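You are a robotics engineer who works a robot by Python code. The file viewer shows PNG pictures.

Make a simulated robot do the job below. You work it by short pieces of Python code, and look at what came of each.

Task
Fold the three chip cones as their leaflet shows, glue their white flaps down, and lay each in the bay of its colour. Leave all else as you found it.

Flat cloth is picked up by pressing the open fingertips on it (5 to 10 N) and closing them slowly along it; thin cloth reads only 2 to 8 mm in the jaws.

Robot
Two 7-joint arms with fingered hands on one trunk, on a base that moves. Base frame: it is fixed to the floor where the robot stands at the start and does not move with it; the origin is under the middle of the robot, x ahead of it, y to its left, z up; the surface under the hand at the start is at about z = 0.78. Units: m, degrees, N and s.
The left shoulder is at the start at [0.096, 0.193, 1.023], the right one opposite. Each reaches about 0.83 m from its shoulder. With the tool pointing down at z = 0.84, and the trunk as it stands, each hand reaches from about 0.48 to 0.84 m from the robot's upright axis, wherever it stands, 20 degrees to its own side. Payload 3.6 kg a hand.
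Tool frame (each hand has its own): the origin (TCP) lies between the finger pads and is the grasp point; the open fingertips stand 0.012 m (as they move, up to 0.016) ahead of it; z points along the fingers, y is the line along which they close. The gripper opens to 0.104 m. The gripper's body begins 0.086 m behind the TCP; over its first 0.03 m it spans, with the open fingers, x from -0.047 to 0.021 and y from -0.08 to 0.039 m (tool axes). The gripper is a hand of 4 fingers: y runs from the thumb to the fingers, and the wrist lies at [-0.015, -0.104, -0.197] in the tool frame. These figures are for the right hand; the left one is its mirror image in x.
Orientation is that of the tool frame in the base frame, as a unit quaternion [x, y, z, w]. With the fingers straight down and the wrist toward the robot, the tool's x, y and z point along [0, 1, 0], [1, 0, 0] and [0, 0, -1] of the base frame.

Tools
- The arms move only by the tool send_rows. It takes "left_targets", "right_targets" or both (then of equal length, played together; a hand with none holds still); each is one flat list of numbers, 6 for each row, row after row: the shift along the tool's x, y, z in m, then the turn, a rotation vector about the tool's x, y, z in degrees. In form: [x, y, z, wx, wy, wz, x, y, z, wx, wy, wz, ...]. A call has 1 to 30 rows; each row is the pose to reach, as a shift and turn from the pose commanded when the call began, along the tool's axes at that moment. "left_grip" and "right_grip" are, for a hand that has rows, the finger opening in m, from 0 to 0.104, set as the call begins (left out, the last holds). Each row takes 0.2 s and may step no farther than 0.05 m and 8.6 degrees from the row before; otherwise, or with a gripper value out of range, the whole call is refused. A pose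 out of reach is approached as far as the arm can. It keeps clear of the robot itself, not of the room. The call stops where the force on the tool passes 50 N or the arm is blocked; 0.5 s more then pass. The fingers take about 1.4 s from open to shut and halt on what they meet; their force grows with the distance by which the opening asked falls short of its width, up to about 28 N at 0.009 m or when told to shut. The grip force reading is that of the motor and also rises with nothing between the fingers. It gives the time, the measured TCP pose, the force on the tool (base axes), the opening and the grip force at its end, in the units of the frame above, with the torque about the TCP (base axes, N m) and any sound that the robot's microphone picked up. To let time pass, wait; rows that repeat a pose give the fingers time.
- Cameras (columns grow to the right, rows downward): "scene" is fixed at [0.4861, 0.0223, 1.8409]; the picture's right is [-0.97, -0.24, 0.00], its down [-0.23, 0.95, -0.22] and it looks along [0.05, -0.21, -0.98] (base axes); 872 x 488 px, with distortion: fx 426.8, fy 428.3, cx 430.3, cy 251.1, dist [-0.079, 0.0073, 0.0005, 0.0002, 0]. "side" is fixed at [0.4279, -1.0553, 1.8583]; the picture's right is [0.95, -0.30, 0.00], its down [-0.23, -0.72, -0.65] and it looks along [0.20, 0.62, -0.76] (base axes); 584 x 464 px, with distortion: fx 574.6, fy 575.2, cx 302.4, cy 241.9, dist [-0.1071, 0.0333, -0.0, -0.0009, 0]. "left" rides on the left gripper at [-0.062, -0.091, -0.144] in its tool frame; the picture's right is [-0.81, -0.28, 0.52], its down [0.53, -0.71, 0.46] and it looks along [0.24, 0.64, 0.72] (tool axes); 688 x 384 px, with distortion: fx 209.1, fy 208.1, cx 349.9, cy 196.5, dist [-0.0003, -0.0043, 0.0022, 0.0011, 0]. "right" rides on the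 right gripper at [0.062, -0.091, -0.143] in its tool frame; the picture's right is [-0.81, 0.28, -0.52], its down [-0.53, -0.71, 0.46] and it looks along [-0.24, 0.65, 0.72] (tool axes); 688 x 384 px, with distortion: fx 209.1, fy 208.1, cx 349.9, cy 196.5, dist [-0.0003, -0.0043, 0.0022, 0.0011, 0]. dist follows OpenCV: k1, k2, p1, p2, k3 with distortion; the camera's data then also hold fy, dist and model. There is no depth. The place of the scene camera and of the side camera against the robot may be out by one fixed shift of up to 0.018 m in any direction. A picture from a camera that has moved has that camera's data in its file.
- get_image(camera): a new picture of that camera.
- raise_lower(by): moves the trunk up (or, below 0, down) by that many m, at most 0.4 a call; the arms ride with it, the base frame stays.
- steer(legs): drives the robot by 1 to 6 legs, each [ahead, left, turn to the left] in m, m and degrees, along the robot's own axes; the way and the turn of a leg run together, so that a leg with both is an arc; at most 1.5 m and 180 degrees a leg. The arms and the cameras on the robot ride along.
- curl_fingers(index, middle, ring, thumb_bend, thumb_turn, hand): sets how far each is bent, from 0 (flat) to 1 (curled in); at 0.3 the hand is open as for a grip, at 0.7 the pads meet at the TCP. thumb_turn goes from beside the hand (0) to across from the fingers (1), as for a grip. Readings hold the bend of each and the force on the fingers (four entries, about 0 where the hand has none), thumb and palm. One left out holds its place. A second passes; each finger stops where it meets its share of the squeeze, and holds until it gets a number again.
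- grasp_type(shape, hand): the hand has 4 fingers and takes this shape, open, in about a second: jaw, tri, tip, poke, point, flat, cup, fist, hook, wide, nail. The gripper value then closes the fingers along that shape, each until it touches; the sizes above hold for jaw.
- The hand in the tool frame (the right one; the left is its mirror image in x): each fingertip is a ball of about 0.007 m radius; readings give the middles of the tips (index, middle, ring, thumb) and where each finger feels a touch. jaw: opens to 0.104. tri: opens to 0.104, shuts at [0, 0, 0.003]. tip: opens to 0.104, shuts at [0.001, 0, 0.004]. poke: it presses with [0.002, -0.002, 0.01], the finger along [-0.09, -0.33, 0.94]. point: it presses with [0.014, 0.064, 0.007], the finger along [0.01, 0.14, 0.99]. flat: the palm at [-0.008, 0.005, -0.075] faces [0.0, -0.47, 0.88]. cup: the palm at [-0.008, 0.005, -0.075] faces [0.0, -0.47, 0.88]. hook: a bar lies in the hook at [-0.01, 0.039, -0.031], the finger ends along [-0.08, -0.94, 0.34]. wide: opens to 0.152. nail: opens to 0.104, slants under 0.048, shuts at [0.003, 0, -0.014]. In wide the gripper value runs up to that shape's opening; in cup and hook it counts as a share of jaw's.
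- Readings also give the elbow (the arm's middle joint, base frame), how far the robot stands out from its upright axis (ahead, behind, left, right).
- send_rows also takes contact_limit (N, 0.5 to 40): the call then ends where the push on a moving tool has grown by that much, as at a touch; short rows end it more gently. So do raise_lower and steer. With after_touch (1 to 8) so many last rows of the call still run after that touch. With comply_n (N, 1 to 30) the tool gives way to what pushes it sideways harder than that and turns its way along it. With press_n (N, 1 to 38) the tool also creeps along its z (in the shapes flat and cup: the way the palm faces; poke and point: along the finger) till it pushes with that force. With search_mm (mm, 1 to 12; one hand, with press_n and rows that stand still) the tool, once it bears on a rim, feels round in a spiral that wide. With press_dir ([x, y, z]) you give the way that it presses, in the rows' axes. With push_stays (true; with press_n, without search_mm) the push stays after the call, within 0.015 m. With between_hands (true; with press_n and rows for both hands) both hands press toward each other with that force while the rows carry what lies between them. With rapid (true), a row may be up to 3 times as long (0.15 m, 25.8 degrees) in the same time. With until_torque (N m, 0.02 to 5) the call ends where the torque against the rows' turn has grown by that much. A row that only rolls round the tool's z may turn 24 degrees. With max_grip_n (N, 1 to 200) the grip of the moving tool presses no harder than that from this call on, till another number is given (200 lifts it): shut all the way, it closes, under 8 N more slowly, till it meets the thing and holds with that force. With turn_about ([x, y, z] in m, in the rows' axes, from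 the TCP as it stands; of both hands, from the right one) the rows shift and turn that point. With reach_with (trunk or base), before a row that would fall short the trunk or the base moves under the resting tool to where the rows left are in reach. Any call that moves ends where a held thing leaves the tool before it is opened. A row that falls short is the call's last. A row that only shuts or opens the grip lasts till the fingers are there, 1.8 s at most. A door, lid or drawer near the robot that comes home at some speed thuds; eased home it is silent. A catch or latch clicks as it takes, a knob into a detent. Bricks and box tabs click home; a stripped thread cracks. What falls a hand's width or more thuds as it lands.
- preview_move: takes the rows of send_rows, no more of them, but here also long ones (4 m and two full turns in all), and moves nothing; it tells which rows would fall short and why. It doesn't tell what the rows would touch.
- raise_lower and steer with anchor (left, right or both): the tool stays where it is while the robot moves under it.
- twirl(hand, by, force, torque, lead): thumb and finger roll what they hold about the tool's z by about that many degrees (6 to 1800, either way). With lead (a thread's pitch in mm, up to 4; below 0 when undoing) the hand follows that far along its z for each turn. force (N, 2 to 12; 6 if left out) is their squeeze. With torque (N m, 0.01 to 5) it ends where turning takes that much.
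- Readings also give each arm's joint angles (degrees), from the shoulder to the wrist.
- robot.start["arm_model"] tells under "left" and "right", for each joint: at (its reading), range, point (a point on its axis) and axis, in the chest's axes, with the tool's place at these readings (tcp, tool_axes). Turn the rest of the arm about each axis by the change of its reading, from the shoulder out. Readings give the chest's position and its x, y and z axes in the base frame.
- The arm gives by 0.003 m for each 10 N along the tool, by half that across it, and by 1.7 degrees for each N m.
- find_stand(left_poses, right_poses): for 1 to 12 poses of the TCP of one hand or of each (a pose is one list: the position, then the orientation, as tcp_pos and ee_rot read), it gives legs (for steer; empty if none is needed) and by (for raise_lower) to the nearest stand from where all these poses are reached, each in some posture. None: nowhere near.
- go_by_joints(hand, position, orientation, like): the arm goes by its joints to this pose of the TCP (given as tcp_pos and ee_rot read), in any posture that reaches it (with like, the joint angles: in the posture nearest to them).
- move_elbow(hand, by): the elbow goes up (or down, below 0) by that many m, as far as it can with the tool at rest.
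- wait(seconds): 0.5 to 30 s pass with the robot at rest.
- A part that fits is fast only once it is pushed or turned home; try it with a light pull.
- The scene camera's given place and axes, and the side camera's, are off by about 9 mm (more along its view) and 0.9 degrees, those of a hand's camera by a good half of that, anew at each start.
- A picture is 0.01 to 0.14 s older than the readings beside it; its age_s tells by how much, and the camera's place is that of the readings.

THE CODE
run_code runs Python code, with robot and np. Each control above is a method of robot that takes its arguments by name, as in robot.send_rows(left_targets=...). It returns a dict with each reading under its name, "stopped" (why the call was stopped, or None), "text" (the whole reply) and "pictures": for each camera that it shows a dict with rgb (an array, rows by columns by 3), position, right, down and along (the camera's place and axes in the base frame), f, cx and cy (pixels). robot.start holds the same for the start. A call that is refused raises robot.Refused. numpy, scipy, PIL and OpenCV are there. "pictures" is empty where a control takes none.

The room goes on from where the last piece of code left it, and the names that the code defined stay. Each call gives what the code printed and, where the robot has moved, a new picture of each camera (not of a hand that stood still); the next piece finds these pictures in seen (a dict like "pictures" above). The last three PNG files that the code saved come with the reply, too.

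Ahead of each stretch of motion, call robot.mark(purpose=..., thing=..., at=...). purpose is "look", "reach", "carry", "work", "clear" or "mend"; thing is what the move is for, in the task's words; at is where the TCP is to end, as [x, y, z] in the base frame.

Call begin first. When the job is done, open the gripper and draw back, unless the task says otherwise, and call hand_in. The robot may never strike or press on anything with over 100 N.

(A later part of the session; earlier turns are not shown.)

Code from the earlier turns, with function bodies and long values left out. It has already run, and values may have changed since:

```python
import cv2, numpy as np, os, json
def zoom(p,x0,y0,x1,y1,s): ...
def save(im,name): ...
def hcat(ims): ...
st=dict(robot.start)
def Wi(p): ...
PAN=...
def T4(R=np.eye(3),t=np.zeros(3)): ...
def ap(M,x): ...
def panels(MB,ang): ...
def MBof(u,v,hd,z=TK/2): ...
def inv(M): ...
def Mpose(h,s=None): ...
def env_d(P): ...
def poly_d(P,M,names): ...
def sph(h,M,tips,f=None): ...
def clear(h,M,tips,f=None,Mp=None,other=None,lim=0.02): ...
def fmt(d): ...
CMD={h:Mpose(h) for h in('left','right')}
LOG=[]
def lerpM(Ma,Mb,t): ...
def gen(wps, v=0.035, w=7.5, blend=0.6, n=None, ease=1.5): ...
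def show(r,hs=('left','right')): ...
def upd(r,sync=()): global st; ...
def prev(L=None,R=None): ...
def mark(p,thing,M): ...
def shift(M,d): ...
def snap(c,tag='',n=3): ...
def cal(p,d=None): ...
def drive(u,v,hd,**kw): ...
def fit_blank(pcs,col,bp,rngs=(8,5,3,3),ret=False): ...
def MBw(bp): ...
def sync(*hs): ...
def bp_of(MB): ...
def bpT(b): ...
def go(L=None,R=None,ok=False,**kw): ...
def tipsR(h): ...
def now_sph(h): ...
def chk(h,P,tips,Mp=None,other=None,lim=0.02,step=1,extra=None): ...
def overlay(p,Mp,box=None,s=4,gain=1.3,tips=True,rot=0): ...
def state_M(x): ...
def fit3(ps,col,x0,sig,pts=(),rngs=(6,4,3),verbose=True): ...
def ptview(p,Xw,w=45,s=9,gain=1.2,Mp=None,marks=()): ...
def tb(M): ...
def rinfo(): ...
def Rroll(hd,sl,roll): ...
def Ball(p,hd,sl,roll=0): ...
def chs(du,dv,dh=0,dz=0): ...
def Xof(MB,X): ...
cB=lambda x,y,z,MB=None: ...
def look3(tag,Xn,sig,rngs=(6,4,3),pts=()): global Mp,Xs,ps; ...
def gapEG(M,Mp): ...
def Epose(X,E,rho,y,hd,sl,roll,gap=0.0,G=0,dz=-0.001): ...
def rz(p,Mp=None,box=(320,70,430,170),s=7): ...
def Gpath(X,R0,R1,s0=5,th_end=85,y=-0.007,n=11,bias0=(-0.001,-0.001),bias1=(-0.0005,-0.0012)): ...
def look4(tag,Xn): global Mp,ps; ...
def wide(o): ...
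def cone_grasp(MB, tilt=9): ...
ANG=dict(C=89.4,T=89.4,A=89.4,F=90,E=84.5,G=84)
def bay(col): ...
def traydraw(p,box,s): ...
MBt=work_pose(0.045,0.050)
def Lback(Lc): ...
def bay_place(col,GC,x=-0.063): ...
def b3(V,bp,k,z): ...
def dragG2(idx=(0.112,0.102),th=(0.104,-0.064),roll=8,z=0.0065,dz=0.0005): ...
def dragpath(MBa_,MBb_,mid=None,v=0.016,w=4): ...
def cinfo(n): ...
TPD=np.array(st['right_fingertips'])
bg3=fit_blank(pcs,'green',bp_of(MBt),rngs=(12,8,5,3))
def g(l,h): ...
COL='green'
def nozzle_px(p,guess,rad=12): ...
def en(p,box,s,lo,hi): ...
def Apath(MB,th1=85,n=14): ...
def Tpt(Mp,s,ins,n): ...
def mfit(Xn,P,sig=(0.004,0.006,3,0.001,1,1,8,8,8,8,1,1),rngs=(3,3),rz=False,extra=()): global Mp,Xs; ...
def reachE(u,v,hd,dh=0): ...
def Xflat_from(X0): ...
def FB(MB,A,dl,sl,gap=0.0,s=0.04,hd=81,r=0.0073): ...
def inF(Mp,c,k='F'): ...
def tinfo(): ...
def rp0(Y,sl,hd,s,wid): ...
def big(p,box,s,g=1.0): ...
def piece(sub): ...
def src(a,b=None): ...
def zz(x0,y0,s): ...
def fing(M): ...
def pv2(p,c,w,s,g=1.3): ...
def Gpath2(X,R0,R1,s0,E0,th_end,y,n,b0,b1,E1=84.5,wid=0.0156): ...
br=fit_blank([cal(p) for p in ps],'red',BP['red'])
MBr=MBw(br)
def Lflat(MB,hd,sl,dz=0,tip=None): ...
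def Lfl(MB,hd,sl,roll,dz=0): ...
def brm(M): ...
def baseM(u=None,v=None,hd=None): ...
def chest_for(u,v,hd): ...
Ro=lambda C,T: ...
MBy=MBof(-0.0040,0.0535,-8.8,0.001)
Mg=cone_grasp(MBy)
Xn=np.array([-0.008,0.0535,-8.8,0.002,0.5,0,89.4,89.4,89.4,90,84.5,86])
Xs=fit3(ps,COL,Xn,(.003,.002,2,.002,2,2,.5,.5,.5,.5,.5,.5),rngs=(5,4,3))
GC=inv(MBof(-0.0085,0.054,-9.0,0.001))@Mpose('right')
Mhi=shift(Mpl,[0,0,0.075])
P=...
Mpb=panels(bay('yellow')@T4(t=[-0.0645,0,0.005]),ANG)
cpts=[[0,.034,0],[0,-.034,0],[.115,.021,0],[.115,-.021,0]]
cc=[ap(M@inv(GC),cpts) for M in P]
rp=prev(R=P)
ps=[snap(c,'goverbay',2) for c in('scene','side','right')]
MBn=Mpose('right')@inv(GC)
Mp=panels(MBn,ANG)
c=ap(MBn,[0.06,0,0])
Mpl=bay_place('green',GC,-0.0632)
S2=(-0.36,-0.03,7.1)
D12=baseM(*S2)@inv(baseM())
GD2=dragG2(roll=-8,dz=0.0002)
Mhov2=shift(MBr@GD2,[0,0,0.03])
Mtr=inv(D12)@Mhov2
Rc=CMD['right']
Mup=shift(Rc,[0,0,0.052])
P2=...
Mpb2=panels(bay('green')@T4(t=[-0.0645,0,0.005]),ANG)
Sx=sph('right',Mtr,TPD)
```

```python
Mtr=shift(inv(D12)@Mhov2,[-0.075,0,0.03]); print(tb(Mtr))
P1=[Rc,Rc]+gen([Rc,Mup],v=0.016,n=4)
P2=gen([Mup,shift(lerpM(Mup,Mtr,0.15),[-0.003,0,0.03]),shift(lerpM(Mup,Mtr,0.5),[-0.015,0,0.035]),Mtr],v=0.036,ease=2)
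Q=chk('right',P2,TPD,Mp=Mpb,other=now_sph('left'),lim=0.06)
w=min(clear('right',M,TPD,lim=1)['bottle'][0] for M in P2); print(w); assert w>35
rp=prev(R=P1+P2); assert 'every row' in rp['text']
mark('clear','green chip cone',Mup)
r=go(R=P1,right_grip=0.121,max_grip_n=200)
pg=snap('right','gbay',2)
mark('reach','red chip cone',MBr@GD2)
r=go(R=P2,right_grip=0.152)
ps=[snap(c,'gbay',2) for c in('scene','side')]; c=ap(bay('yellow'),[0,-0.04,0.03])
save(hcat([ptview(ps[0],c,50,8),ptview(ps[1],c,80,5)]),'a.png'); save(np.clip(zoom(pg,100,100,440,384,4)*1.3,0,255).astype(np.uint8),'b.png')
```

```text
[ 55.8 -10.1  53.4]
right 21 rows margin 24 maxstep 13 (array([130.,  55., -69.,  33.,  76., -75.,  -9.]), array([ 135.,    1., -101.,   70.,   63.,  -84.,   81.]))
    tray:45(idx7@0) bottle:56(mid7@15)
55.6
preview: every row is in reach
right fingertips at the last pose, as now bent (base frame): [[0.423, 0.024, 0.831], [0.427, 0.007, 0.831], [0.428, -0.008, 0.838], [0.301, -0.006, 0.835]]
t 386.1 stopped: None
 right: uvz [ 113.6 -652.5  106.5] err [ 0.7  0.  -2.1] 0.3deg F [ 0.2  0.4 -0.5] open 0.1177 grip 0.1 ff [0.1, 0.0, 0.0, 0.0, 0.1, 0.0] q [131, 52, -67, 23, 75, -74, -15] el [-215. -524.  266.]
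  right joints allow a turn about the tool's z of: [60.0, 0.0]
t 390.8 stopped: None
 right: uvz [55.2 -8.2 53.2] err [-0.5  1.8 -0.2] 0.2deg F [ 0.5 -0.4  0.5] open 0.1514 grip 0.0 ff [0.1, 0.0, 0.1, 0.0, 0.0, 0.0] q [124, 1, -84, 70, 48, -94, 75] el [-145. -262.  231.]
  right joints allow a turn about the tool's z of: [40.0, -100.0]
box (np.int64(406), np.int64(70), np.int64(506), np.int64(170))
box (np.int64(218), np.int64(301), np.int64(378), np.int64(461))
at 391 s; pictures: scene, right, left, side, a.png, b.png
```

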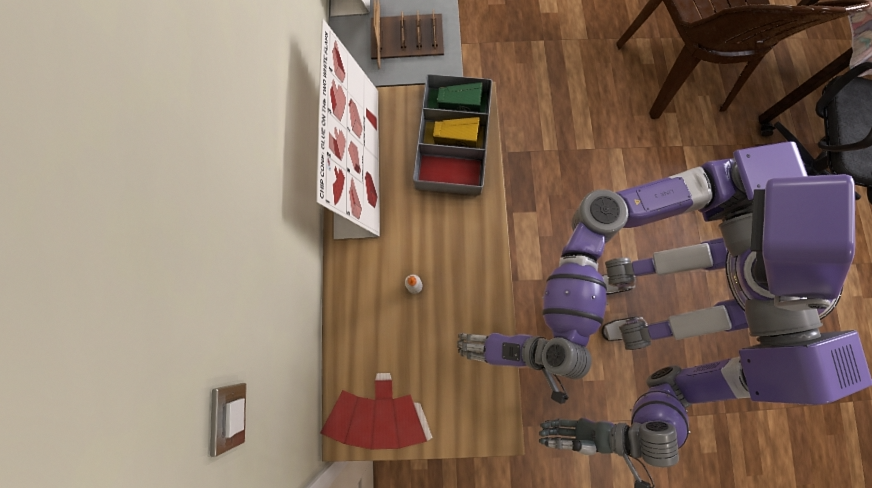

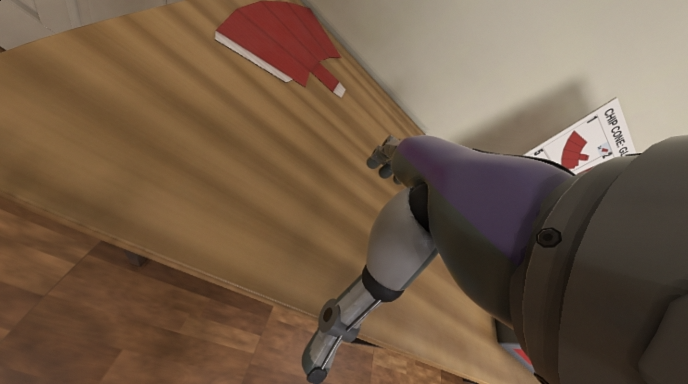

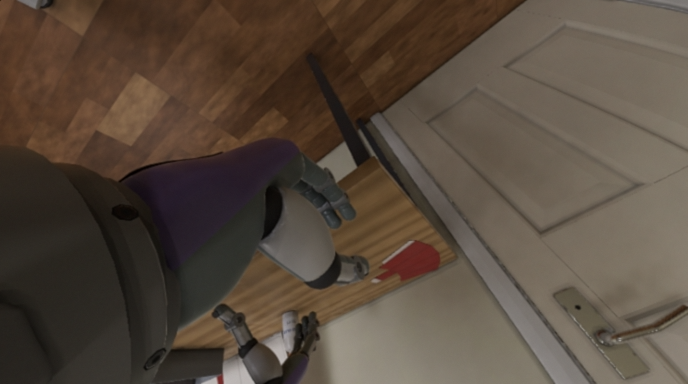

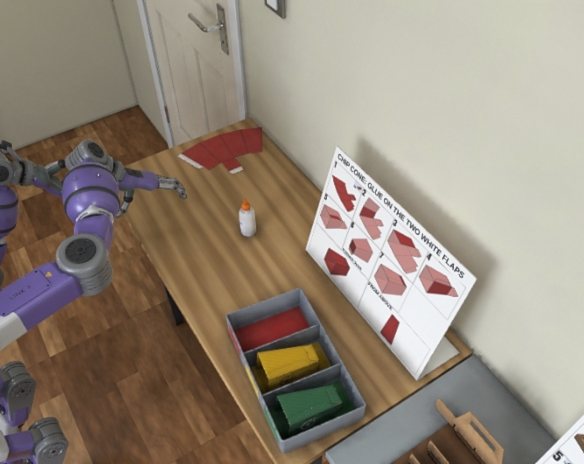

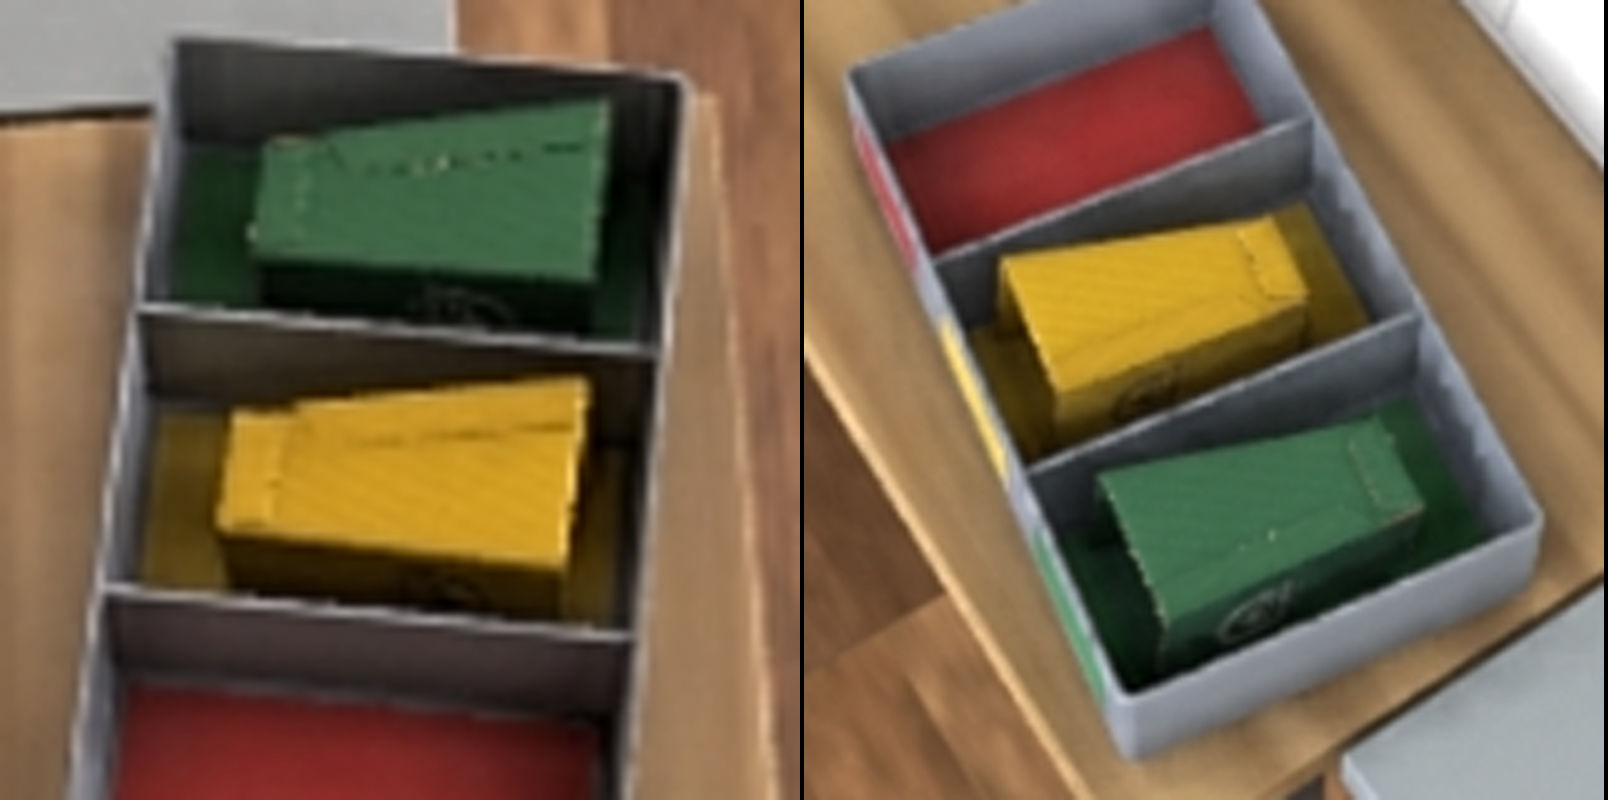

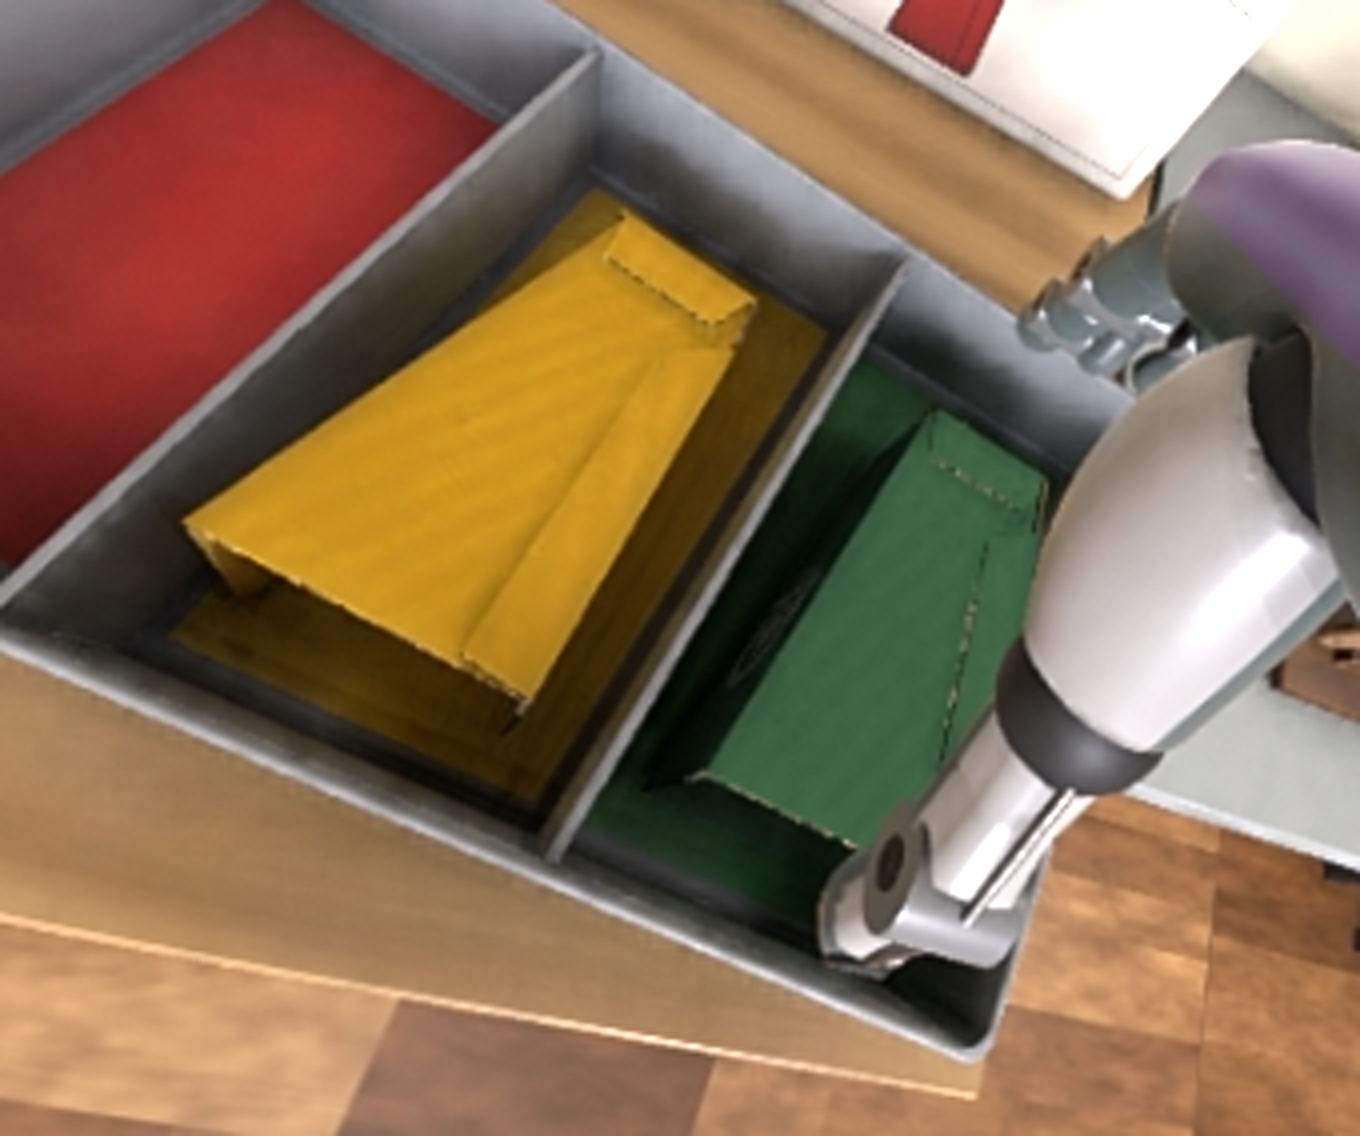

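```python
w={}
for h in('left','right'):
    Sx=now_sph(h)
    for t in np.linspace(0,1,12):
        for k,d in env_d(ap(lerpM(np.eye(4),D12,t),Sx[0])).items(): w[h,k]=min(w.get((h,k),9),float((d-Sx[1]).min()))
print({k:round(v*1e3) for k,v in w.items()}); assert min(w.values())>0.035
S1now=st['robot x, y, heading']
mark('reach','red chip cone',MBr@GD2)
r=drive(*S2)
r=upd(robot.curl_fingers(middle=0.0,ring=0.04,hand='right')); show(r,['right'])
print(st['right_fingertips'],TPD)
ps=[snap(c,'r1',2) for c in('scene','side','right')]
br2=fit_blank([cal(p) for p in ps],'red',br,rngs=(5,3,3)); print(bpT(br2),bpT(br),bpT(fit_blank([cal(ps[2])],'red',br,rngs=(8,5,3))))
save(overlay(ps[2],panels(MBw(br),{}),None,2),'c.png')
```

```text
{('left', 'table'): 28, ('left', 'wall'): 292, ('left', 'tray'): 561, ('left', 'leaflet'): 574, ('left', 'bottle'): 400, ('right', 'table'): 60, ('right', 'wall'): 122, ('right', 'tray'): 219, ('right', 'leaflet'): 250, ('right', 'bottle'): 137}
Traceback (most recent call last):
  File "code258", line 7, in <module>
    print({k:round(v*1e3) for k,v in w.items()}); assert min(w.values())>0.035
                                                         ^^^^^^^^^^^^^^^^^^^^^
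AssertionError
at 391 s; pictures: none, as the robot has not moved
```

```python
S1now=st['robot x, y, heading']
mark('reach','red chip cone',MBr@GD2)
r=drive(*S2)
r=upd(robot.curl_fingers(middle=0.0,ring=0.04,hand='right')); show(r,['right'])
print(st['right_fingertips'],TPD)
ps=[snap(c,'r1',2) for c in('scene','side','right')]
br2=fit_blank([cal(p) for p in ps],'red',br,rngs=(5,3,3)); print(bpT(br2),bpT(br),bpT(fit_blank([cal(ps[2])],'red',br,rngs=(8,5,3))))
save(overlay(ps[2],panels(MBw(br),{}),None,2),'c.png')
```

```text
base [-0.36  -0.036  0.   ] 6.699999999999999
t 392.9 stopped: None
 left: uvz [179.1 302.4  80.1] err [0. 0. 0.] 0.0deg F [ 0.3  0.2 -0.3] open 0.0333 grip 0.0 ff [0.0, 0.1, 0.0, 0.0, 0.1, 0.0] q [54, 6, 17, 132, 23, -99, 166] el [-175.  227.  -49.]
 right: uvz [273.1  99.6  53.1] err [0. 0. 0.] 0.0deg F [-0.3  0.4 -0.2] open 0.1514 grip 0.1 ff [0.1, 0.0, 0.0, 0.1, 0.1, 0.0] q [124, 1, -84, 70, 48, -94, 75] el [  68. -151.  228.]
t 394.2 stopped: None
 right: uvz [273.4  99.8  53.3] err [0.3 0.2 0.2] 0.0deg F [ 0.3 -0.2  0.2] open 0.151 grip 0.1 ff [0.0, 0.0, 0.0, 0.0, 0.1, 0.1] q [124, 1, -84, 70, 48, -94, 75] el [  72. -148.  230.]
  left_mean force: [0.13, -0.08, -0.24] | right_mean force: [0.09, 0.03, 0.15]
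[[0.0058, 0.0815, -0.0144], [-0.0096, 0.092, -0.0106], [-0.0325, 0.092, -0.0194], [0.0002, -0.0844, -0.0156]] [[ 0.0063  0.0824 -0.0138]
 [-0.0119  0.1062 -0.0186]
 [-0.0323  0.0941 -0.0203]
 [ 0.0009 -0.084  -0.0152]]
[325.9 217.  -89.6] [325.9 217.  -89.5] [325.8 217.  -89.6]
at 394 s; pictures: scene, right, left, side, c.png
```

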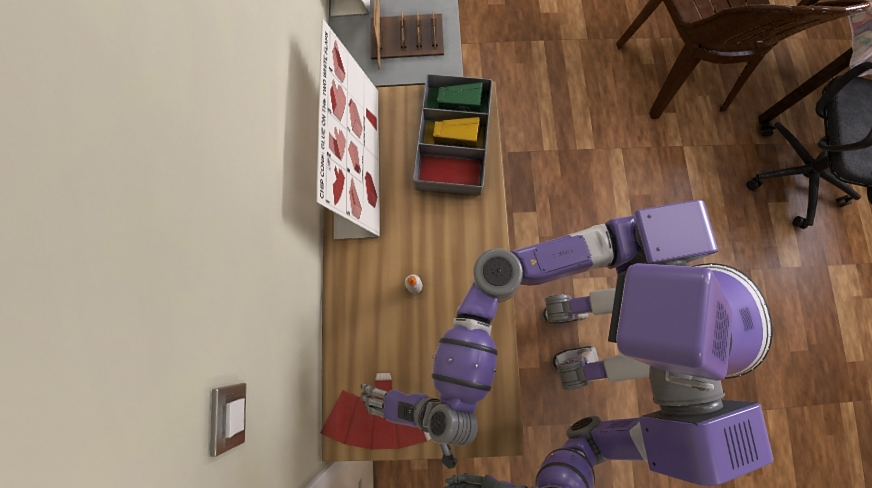

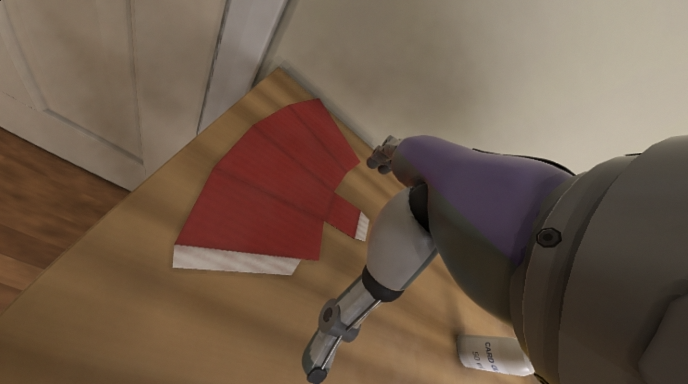

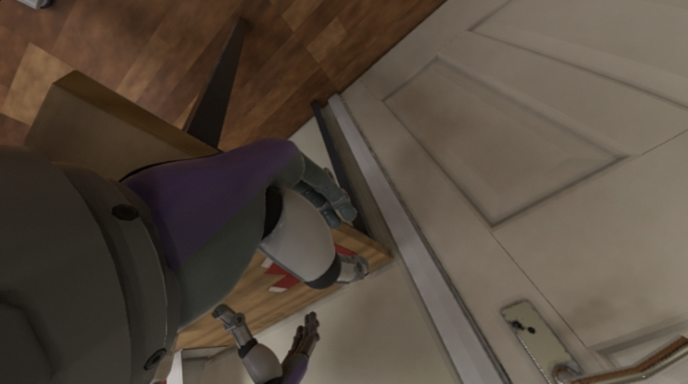

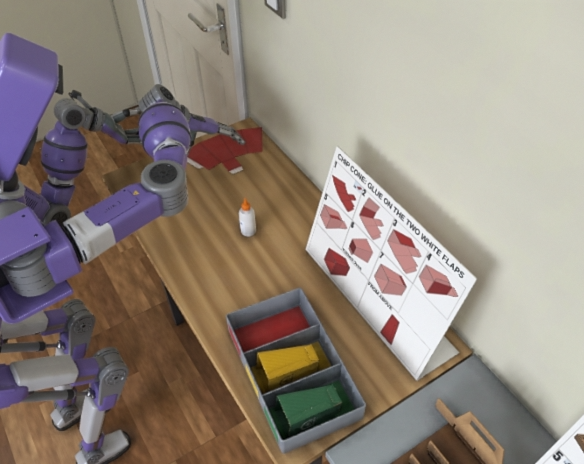

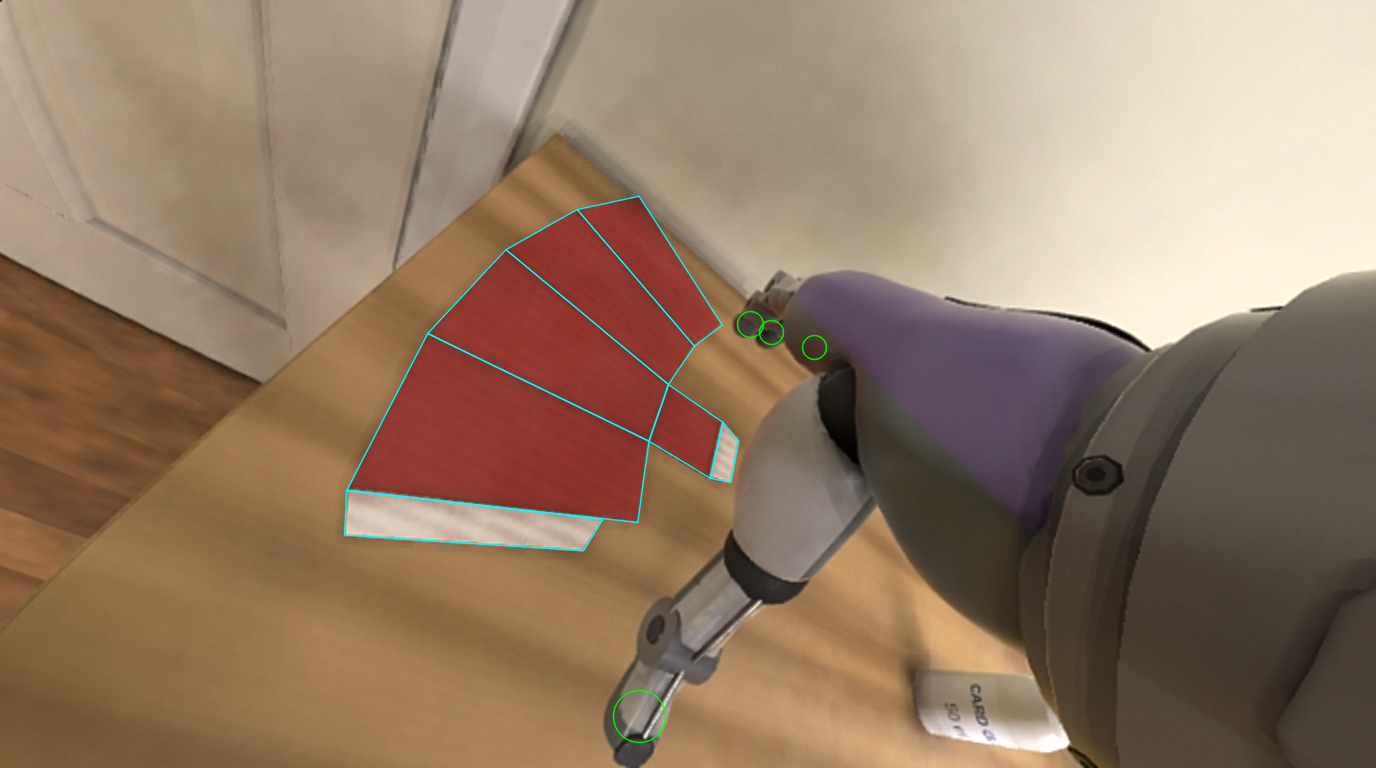

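```python
r=robot.get_image(camera='right'); print(r.get('right_fingertips'),r.get('right_bend'),st['right_bend'],r.get('time_s'))
for i in (85,86,87,88,89,90): print(i,LOG[i].get('right_bend'),LOG[i].get('right_fingertips'),LOG[i].get('right_finger forces'))
```

```text
None None [0.14, 0.1, 0.05, 0.0, 1.0] None
85 [0.14, 0.16, 0.13, 0.0, 1.0] [[0.0063, 0.0824, -0.0138], [-0.0106, 0.083, -0.0125], [-0.0271, 0.084, -0.0164], [0.0009, -0.084, -0.0152]] [0.0, 0.0, 0.0, 0.0, 0.0, 0.0]
86 [0.14, 0.11, 0.05, 0.0, 1.0] [[0.0063, 0.0824, -0.0138], [-0.0106, 0.0919, -0.0091], [-0.0325, 0.0927, -0.018], [0.0009, -0.084, -0.0152]] [0.0, 0.0, 0.1, 0.1, 0.1, 0.0]
87 [0.14, 0.04, 0.04, 0.0, 1.0] [[0.0063, 0.0824, -0.0138], [-0.0112, 0.1012, -0.0146], [-0.0323, 0.0941, -0.0203], [0.0009, -0.084, -0.0152]] [0.0, 0.0, 0.0, 0.0, 0.1, 0.0]
88 [0.14, 0.0, 0.04, 0.0, 1.0] [[0.0063, 0.0824, -0.0138], [-0.0119, 0.1062, -0.0186], [-0.0323, 0.0941, -0.0203], [0.0009, -0.084, -0.0152]] [0.1, 0.0, 0.0, 0.1, 0.0, 0.0]
89 [0.14, 0.0, 0.04, 0.0, 1.0] [[0.0058, 0.0835, -0.0143], [-0.0119, 0.1062, -0.0186], [-0.0323, 0.0941, -0.0203], [0.0003, -0.084, -0.0154]] [2.3, 0.0, 0.0, 0.0, 3.4, 0.0]
90 [0.13, 0.0, 0.04, 0.0, 1.0] [[0.0041, 0.0834, -0.0149], [-0.0119, 0.1062, -0.0186], [-0.0323, 0.0941, -0.0203], [0.0007, -0.0849, -0.016]] [2.5, 0.0, 0.0, 0.1, 3.4, 0.0]
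at 394 s; pictures: none, as the robot has not moved
```

```python
Md=MBr@GD2; Mh_=shift(Md,[0,0,0.008])
P=gen([CMD['right'],shift(Md,[-0.008,0,0.024]),Mh_],v=0.016); chk('right',P,TPD,lim=0.04)
rp=prev(R=P+[Md]); assert 'every row' in rp['text']
mark('reach','red chip cone',Md)
r=go(R=P)
print(st['right_bend'],(ap(inv(MBr)@Mpose('right'),st['right_fingertips'])*1e3).round(1))
```

```text
right 8 rows margin 14 maxstep 6 (array([125.,   1., -85.,  69.,  48., -93.,  74.]), array([122.,  -9., -89.,  39.,  49., -75.,  62.]))
    table:8(idx7@7) wall:24(mid7@7)
preview: every row is in reach
right fingertips at the last pose, as now bent (base frame): [[0.694, 0.215, 0.787], [0.707, 0.201, 0.785], [0.711, 0.181, 0.797], [0.532, 0.177, 0.787]]
t 396.3 stopped: None
 right: uvz [345.8 103.7  -0.4] err [-0.5  0.1 -1.8] 0.1deg F [0.6 0.4 1.1] open 0.151 grip 0.1 ff [0.0, 0.0, 0.0, 0.0, 0.0, 0.0] q [120, -10, -85, 38, 44, -76, 61] el [ 52. -93. 207.]
  right joints allow a turn about the tool's z of: [10.0, -60.0]
[0.14, 0.0, 0.04, 0.0, 1.0] [[112.2 100.7  13.4]
 [129.3 124.1  21.5]
 [150.1 110.1  23.6]
 [104.4 -65.1  13.4]]
at 396 s; pictures: scene, right, side
```

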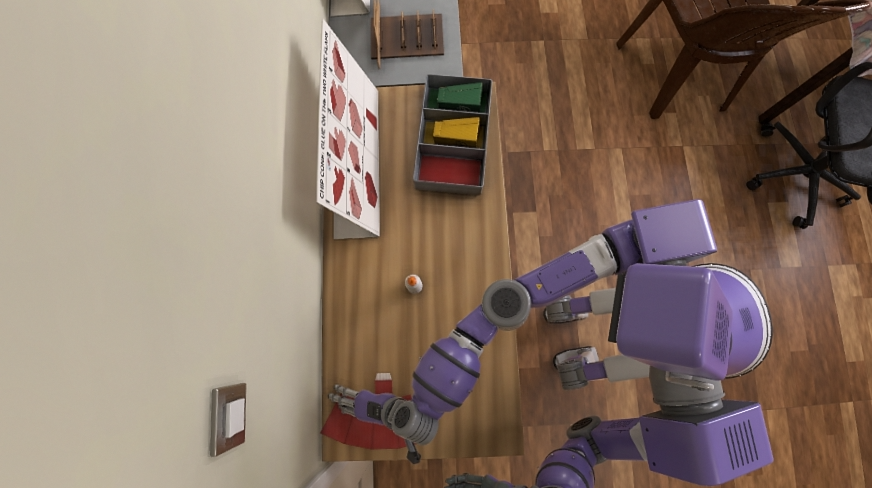

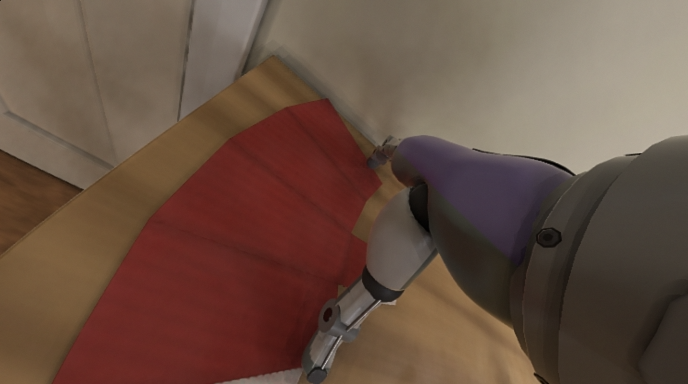

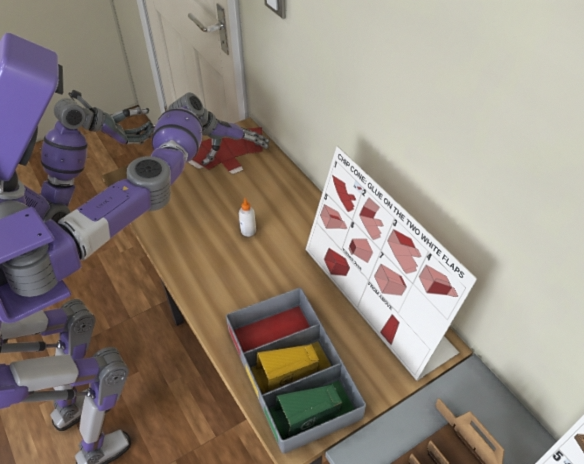

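```python
sync('right'); M0=MBr@GD2
mark('reach','red chip cone',M0)
r=go(R=gen([CMD['right'],M0],n=3)+[M0]*2,press_n=5,push_stays=True)
print((ap(inv(MBr)@Mpose('right'),st['right_fingertips'])*1e3).round(1))
assert min(st['right_finger forces'][0],st['right_finger forces'][4])>1.2
GDm=inv(MBr)@Mpose('right'); Db=baseM(-0.573,-0.144,7.2)@inv(baseM())
mark('carry','red chip cone',Db@Mpose('right'))
r=drive(-0.573,-0.144,7.2,contact_limit=12)
ps=[snap(c,'r2',2) for c in('scene','side','right')]
b0=bp_of(Mpose('right')@inv(GDm)); b2=fit_blank([cal(p) for p in ps],'red',b0,rngs=(12,8,5,3)); print(bpT(b0),bpT(b2))
save(overlay(ps[2],panels(MBw(b2),{}),None,2),'c.png')
```

```text
t 397.4 stopped: None
 right: uvz [345.2 102.6  -7.3] err [-1.1 -0.9 -0.7] 0.3deg F [-0.8 -0.1  6.1] open 0.1522 grip 2.7 ff [2.0, 0.0, 0.1, 0.0, 3.5, 0.1] q [119, -10, -85, 38, 44, -75, 61] el [ 46. -93. 205.]
  left_mean force: [0.14, 0.05, -0.24] | right_mean force: [-0.25, 0.17, 6.35] | right_still pressing with: 5 | right_touch: [[0.0065, 0.0827, -0.0094], -, -, [-0.0002, -0.0847, -0.0102]] | right joints allow a turn about the tool's z of: [10.0, -60.0]
[[112.8 101.6   5.8]
 [130.1 123.6  14.1]
 [151.  109.7  16.2]
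 [106.  -65.3   7.6]]
base [-0.571 -0.141  0.   ] 7.199999999999999
t 402.7 stopped: None
 left: uvz [-39.1 199.9  80.8] err [0. 0. 0.] 0.0deg F [ 0.7 -0.1  0.8] open 0.0333 grip 0.0 ff [0.0, 0.0, 0.0, 0.0, 0.0, 0.0] q [54, 6, 17, 132, 23, -99, 166] el [-394.  118.  -48.]
 right: uvz [131.1   1.9  -8.5] err [0. 0. 0.] 0.0deg F [1.  1.2 5. ] open 0.1531 grip 2.8 ff [1.6, 0.0, 0.1, 0.0, 4.0, 0.0] q [119, -10, -85, 38, 44, -75, 61] el [-166. -197.  203.]
  right_touch: [[0.0071, 0.0843, -0.0101], -, -, [0.0006, -0.084, -0.01]]
[110.8 116.1 -89.1] [112.7 118.1 -89.1]
at 403 s; pictures: scene, right, left, side, c.png
```

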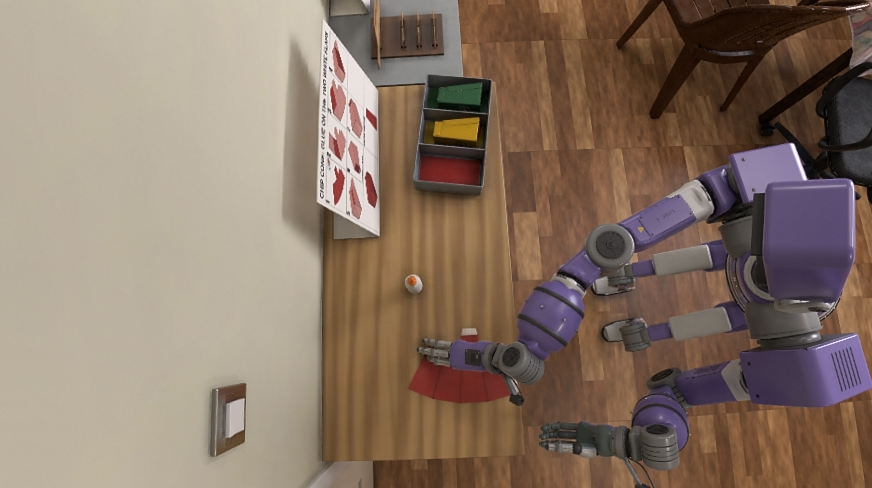

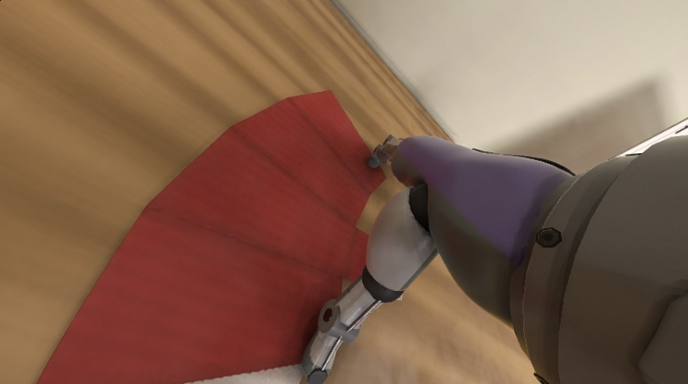

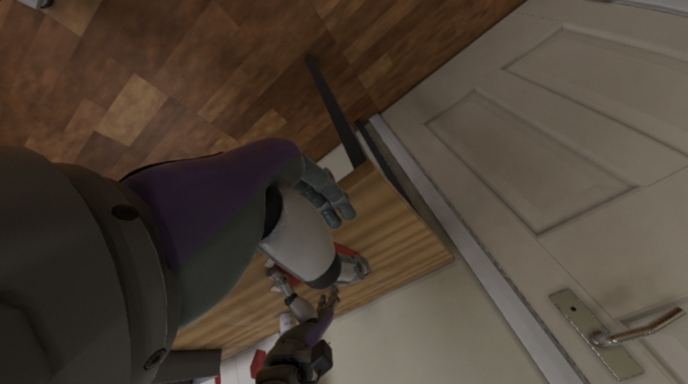

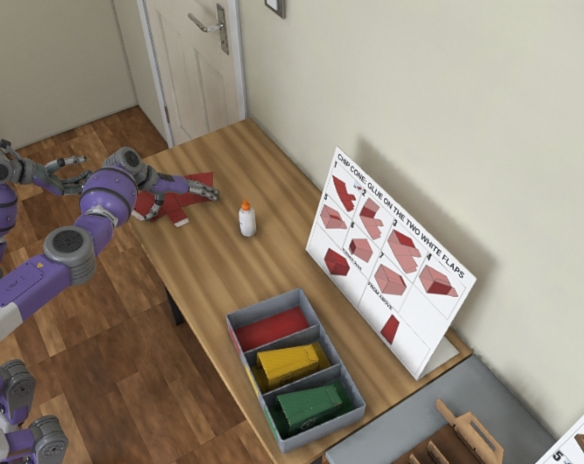

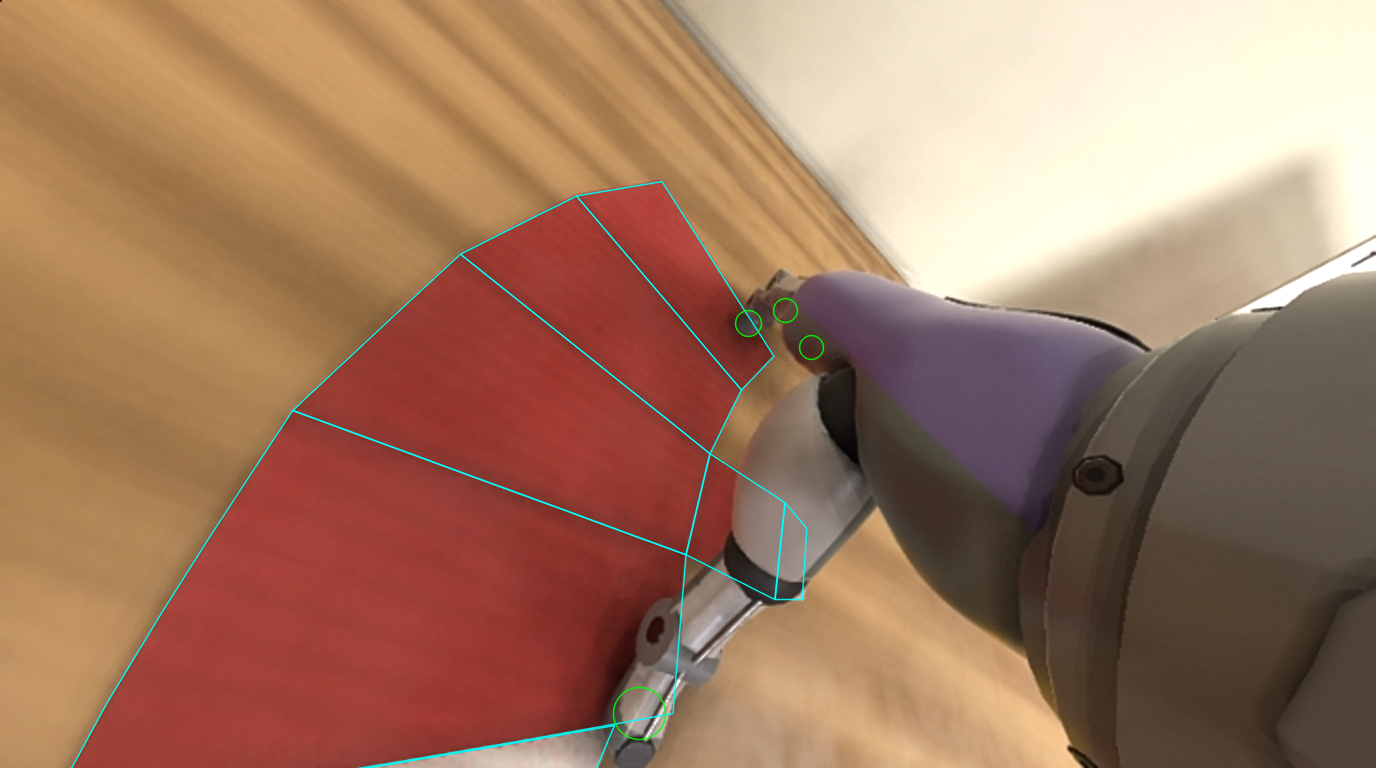

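```python
COL='red'
print('green ended',bpT(bg3),'target',bpT(bp_of(MBt)))
MBr3=MBw(b2); GDr=inv(MBr3)@Mpose('right'); GDr2=lerpM(GDr,GDm,0.5); GDr2[2,3]=GDr[2,3]
print((GDr[:3,3]*1e3).round(1),(GDm[:3,3]*1e3).round(1),(ap(GDr,st['right_fingertips'])*1e3).round(1))
MBs=dragpath(MBr3,MBt,None,v=0.016,w=4.5); n=len(MBs)
PD=[m@lerpM(GDr,GDr2,(i+1)/n) for i,m in enumerate(MBs)]
print(n,[int(Wi(ap(M,st['right_fingertips'][3]))[0]*1e3) for M in PD])
chk('right',PD,TPD,other=now_sph('left'),lim=0.07); prev(R=PD);
```

```text
green ended [-44.3  11.4   5.1] target [-46.8  11.9   6.4]
[116.5  16.6  -9.1] [114.6  18.4  -7.9] [[114.7 100.4   5.4]
 [132.1 121.7  13. ]
 [153.  107.8  15.1]
 [107.9 -67.2   6.3]]
24 [46, 44, 42, 39, 38, 37, 36, 36, 36, 36, 37, 38, 40, 42, 44, 47, 49, 52, 55, 58, 61, 64, 66, 66]
right 24 rows margin 13 maxstep 7 (array([120., -10., -85.,  38.,  45., -74.,  60.]), array([115.,   3., -75.,  48.,  93., -61., -50.]))
    table:-2(idx7@0)
preview: every row is in reach
right fingertips at the last pose, as now bent (base frame): [[0.328, 0.137, 0.787], [0.336, 0.162, 0.795], [0.361, 0.156, 0.796], [0.384, -0.022, 0.787]]
at 403 s; pictures: scene, side
```

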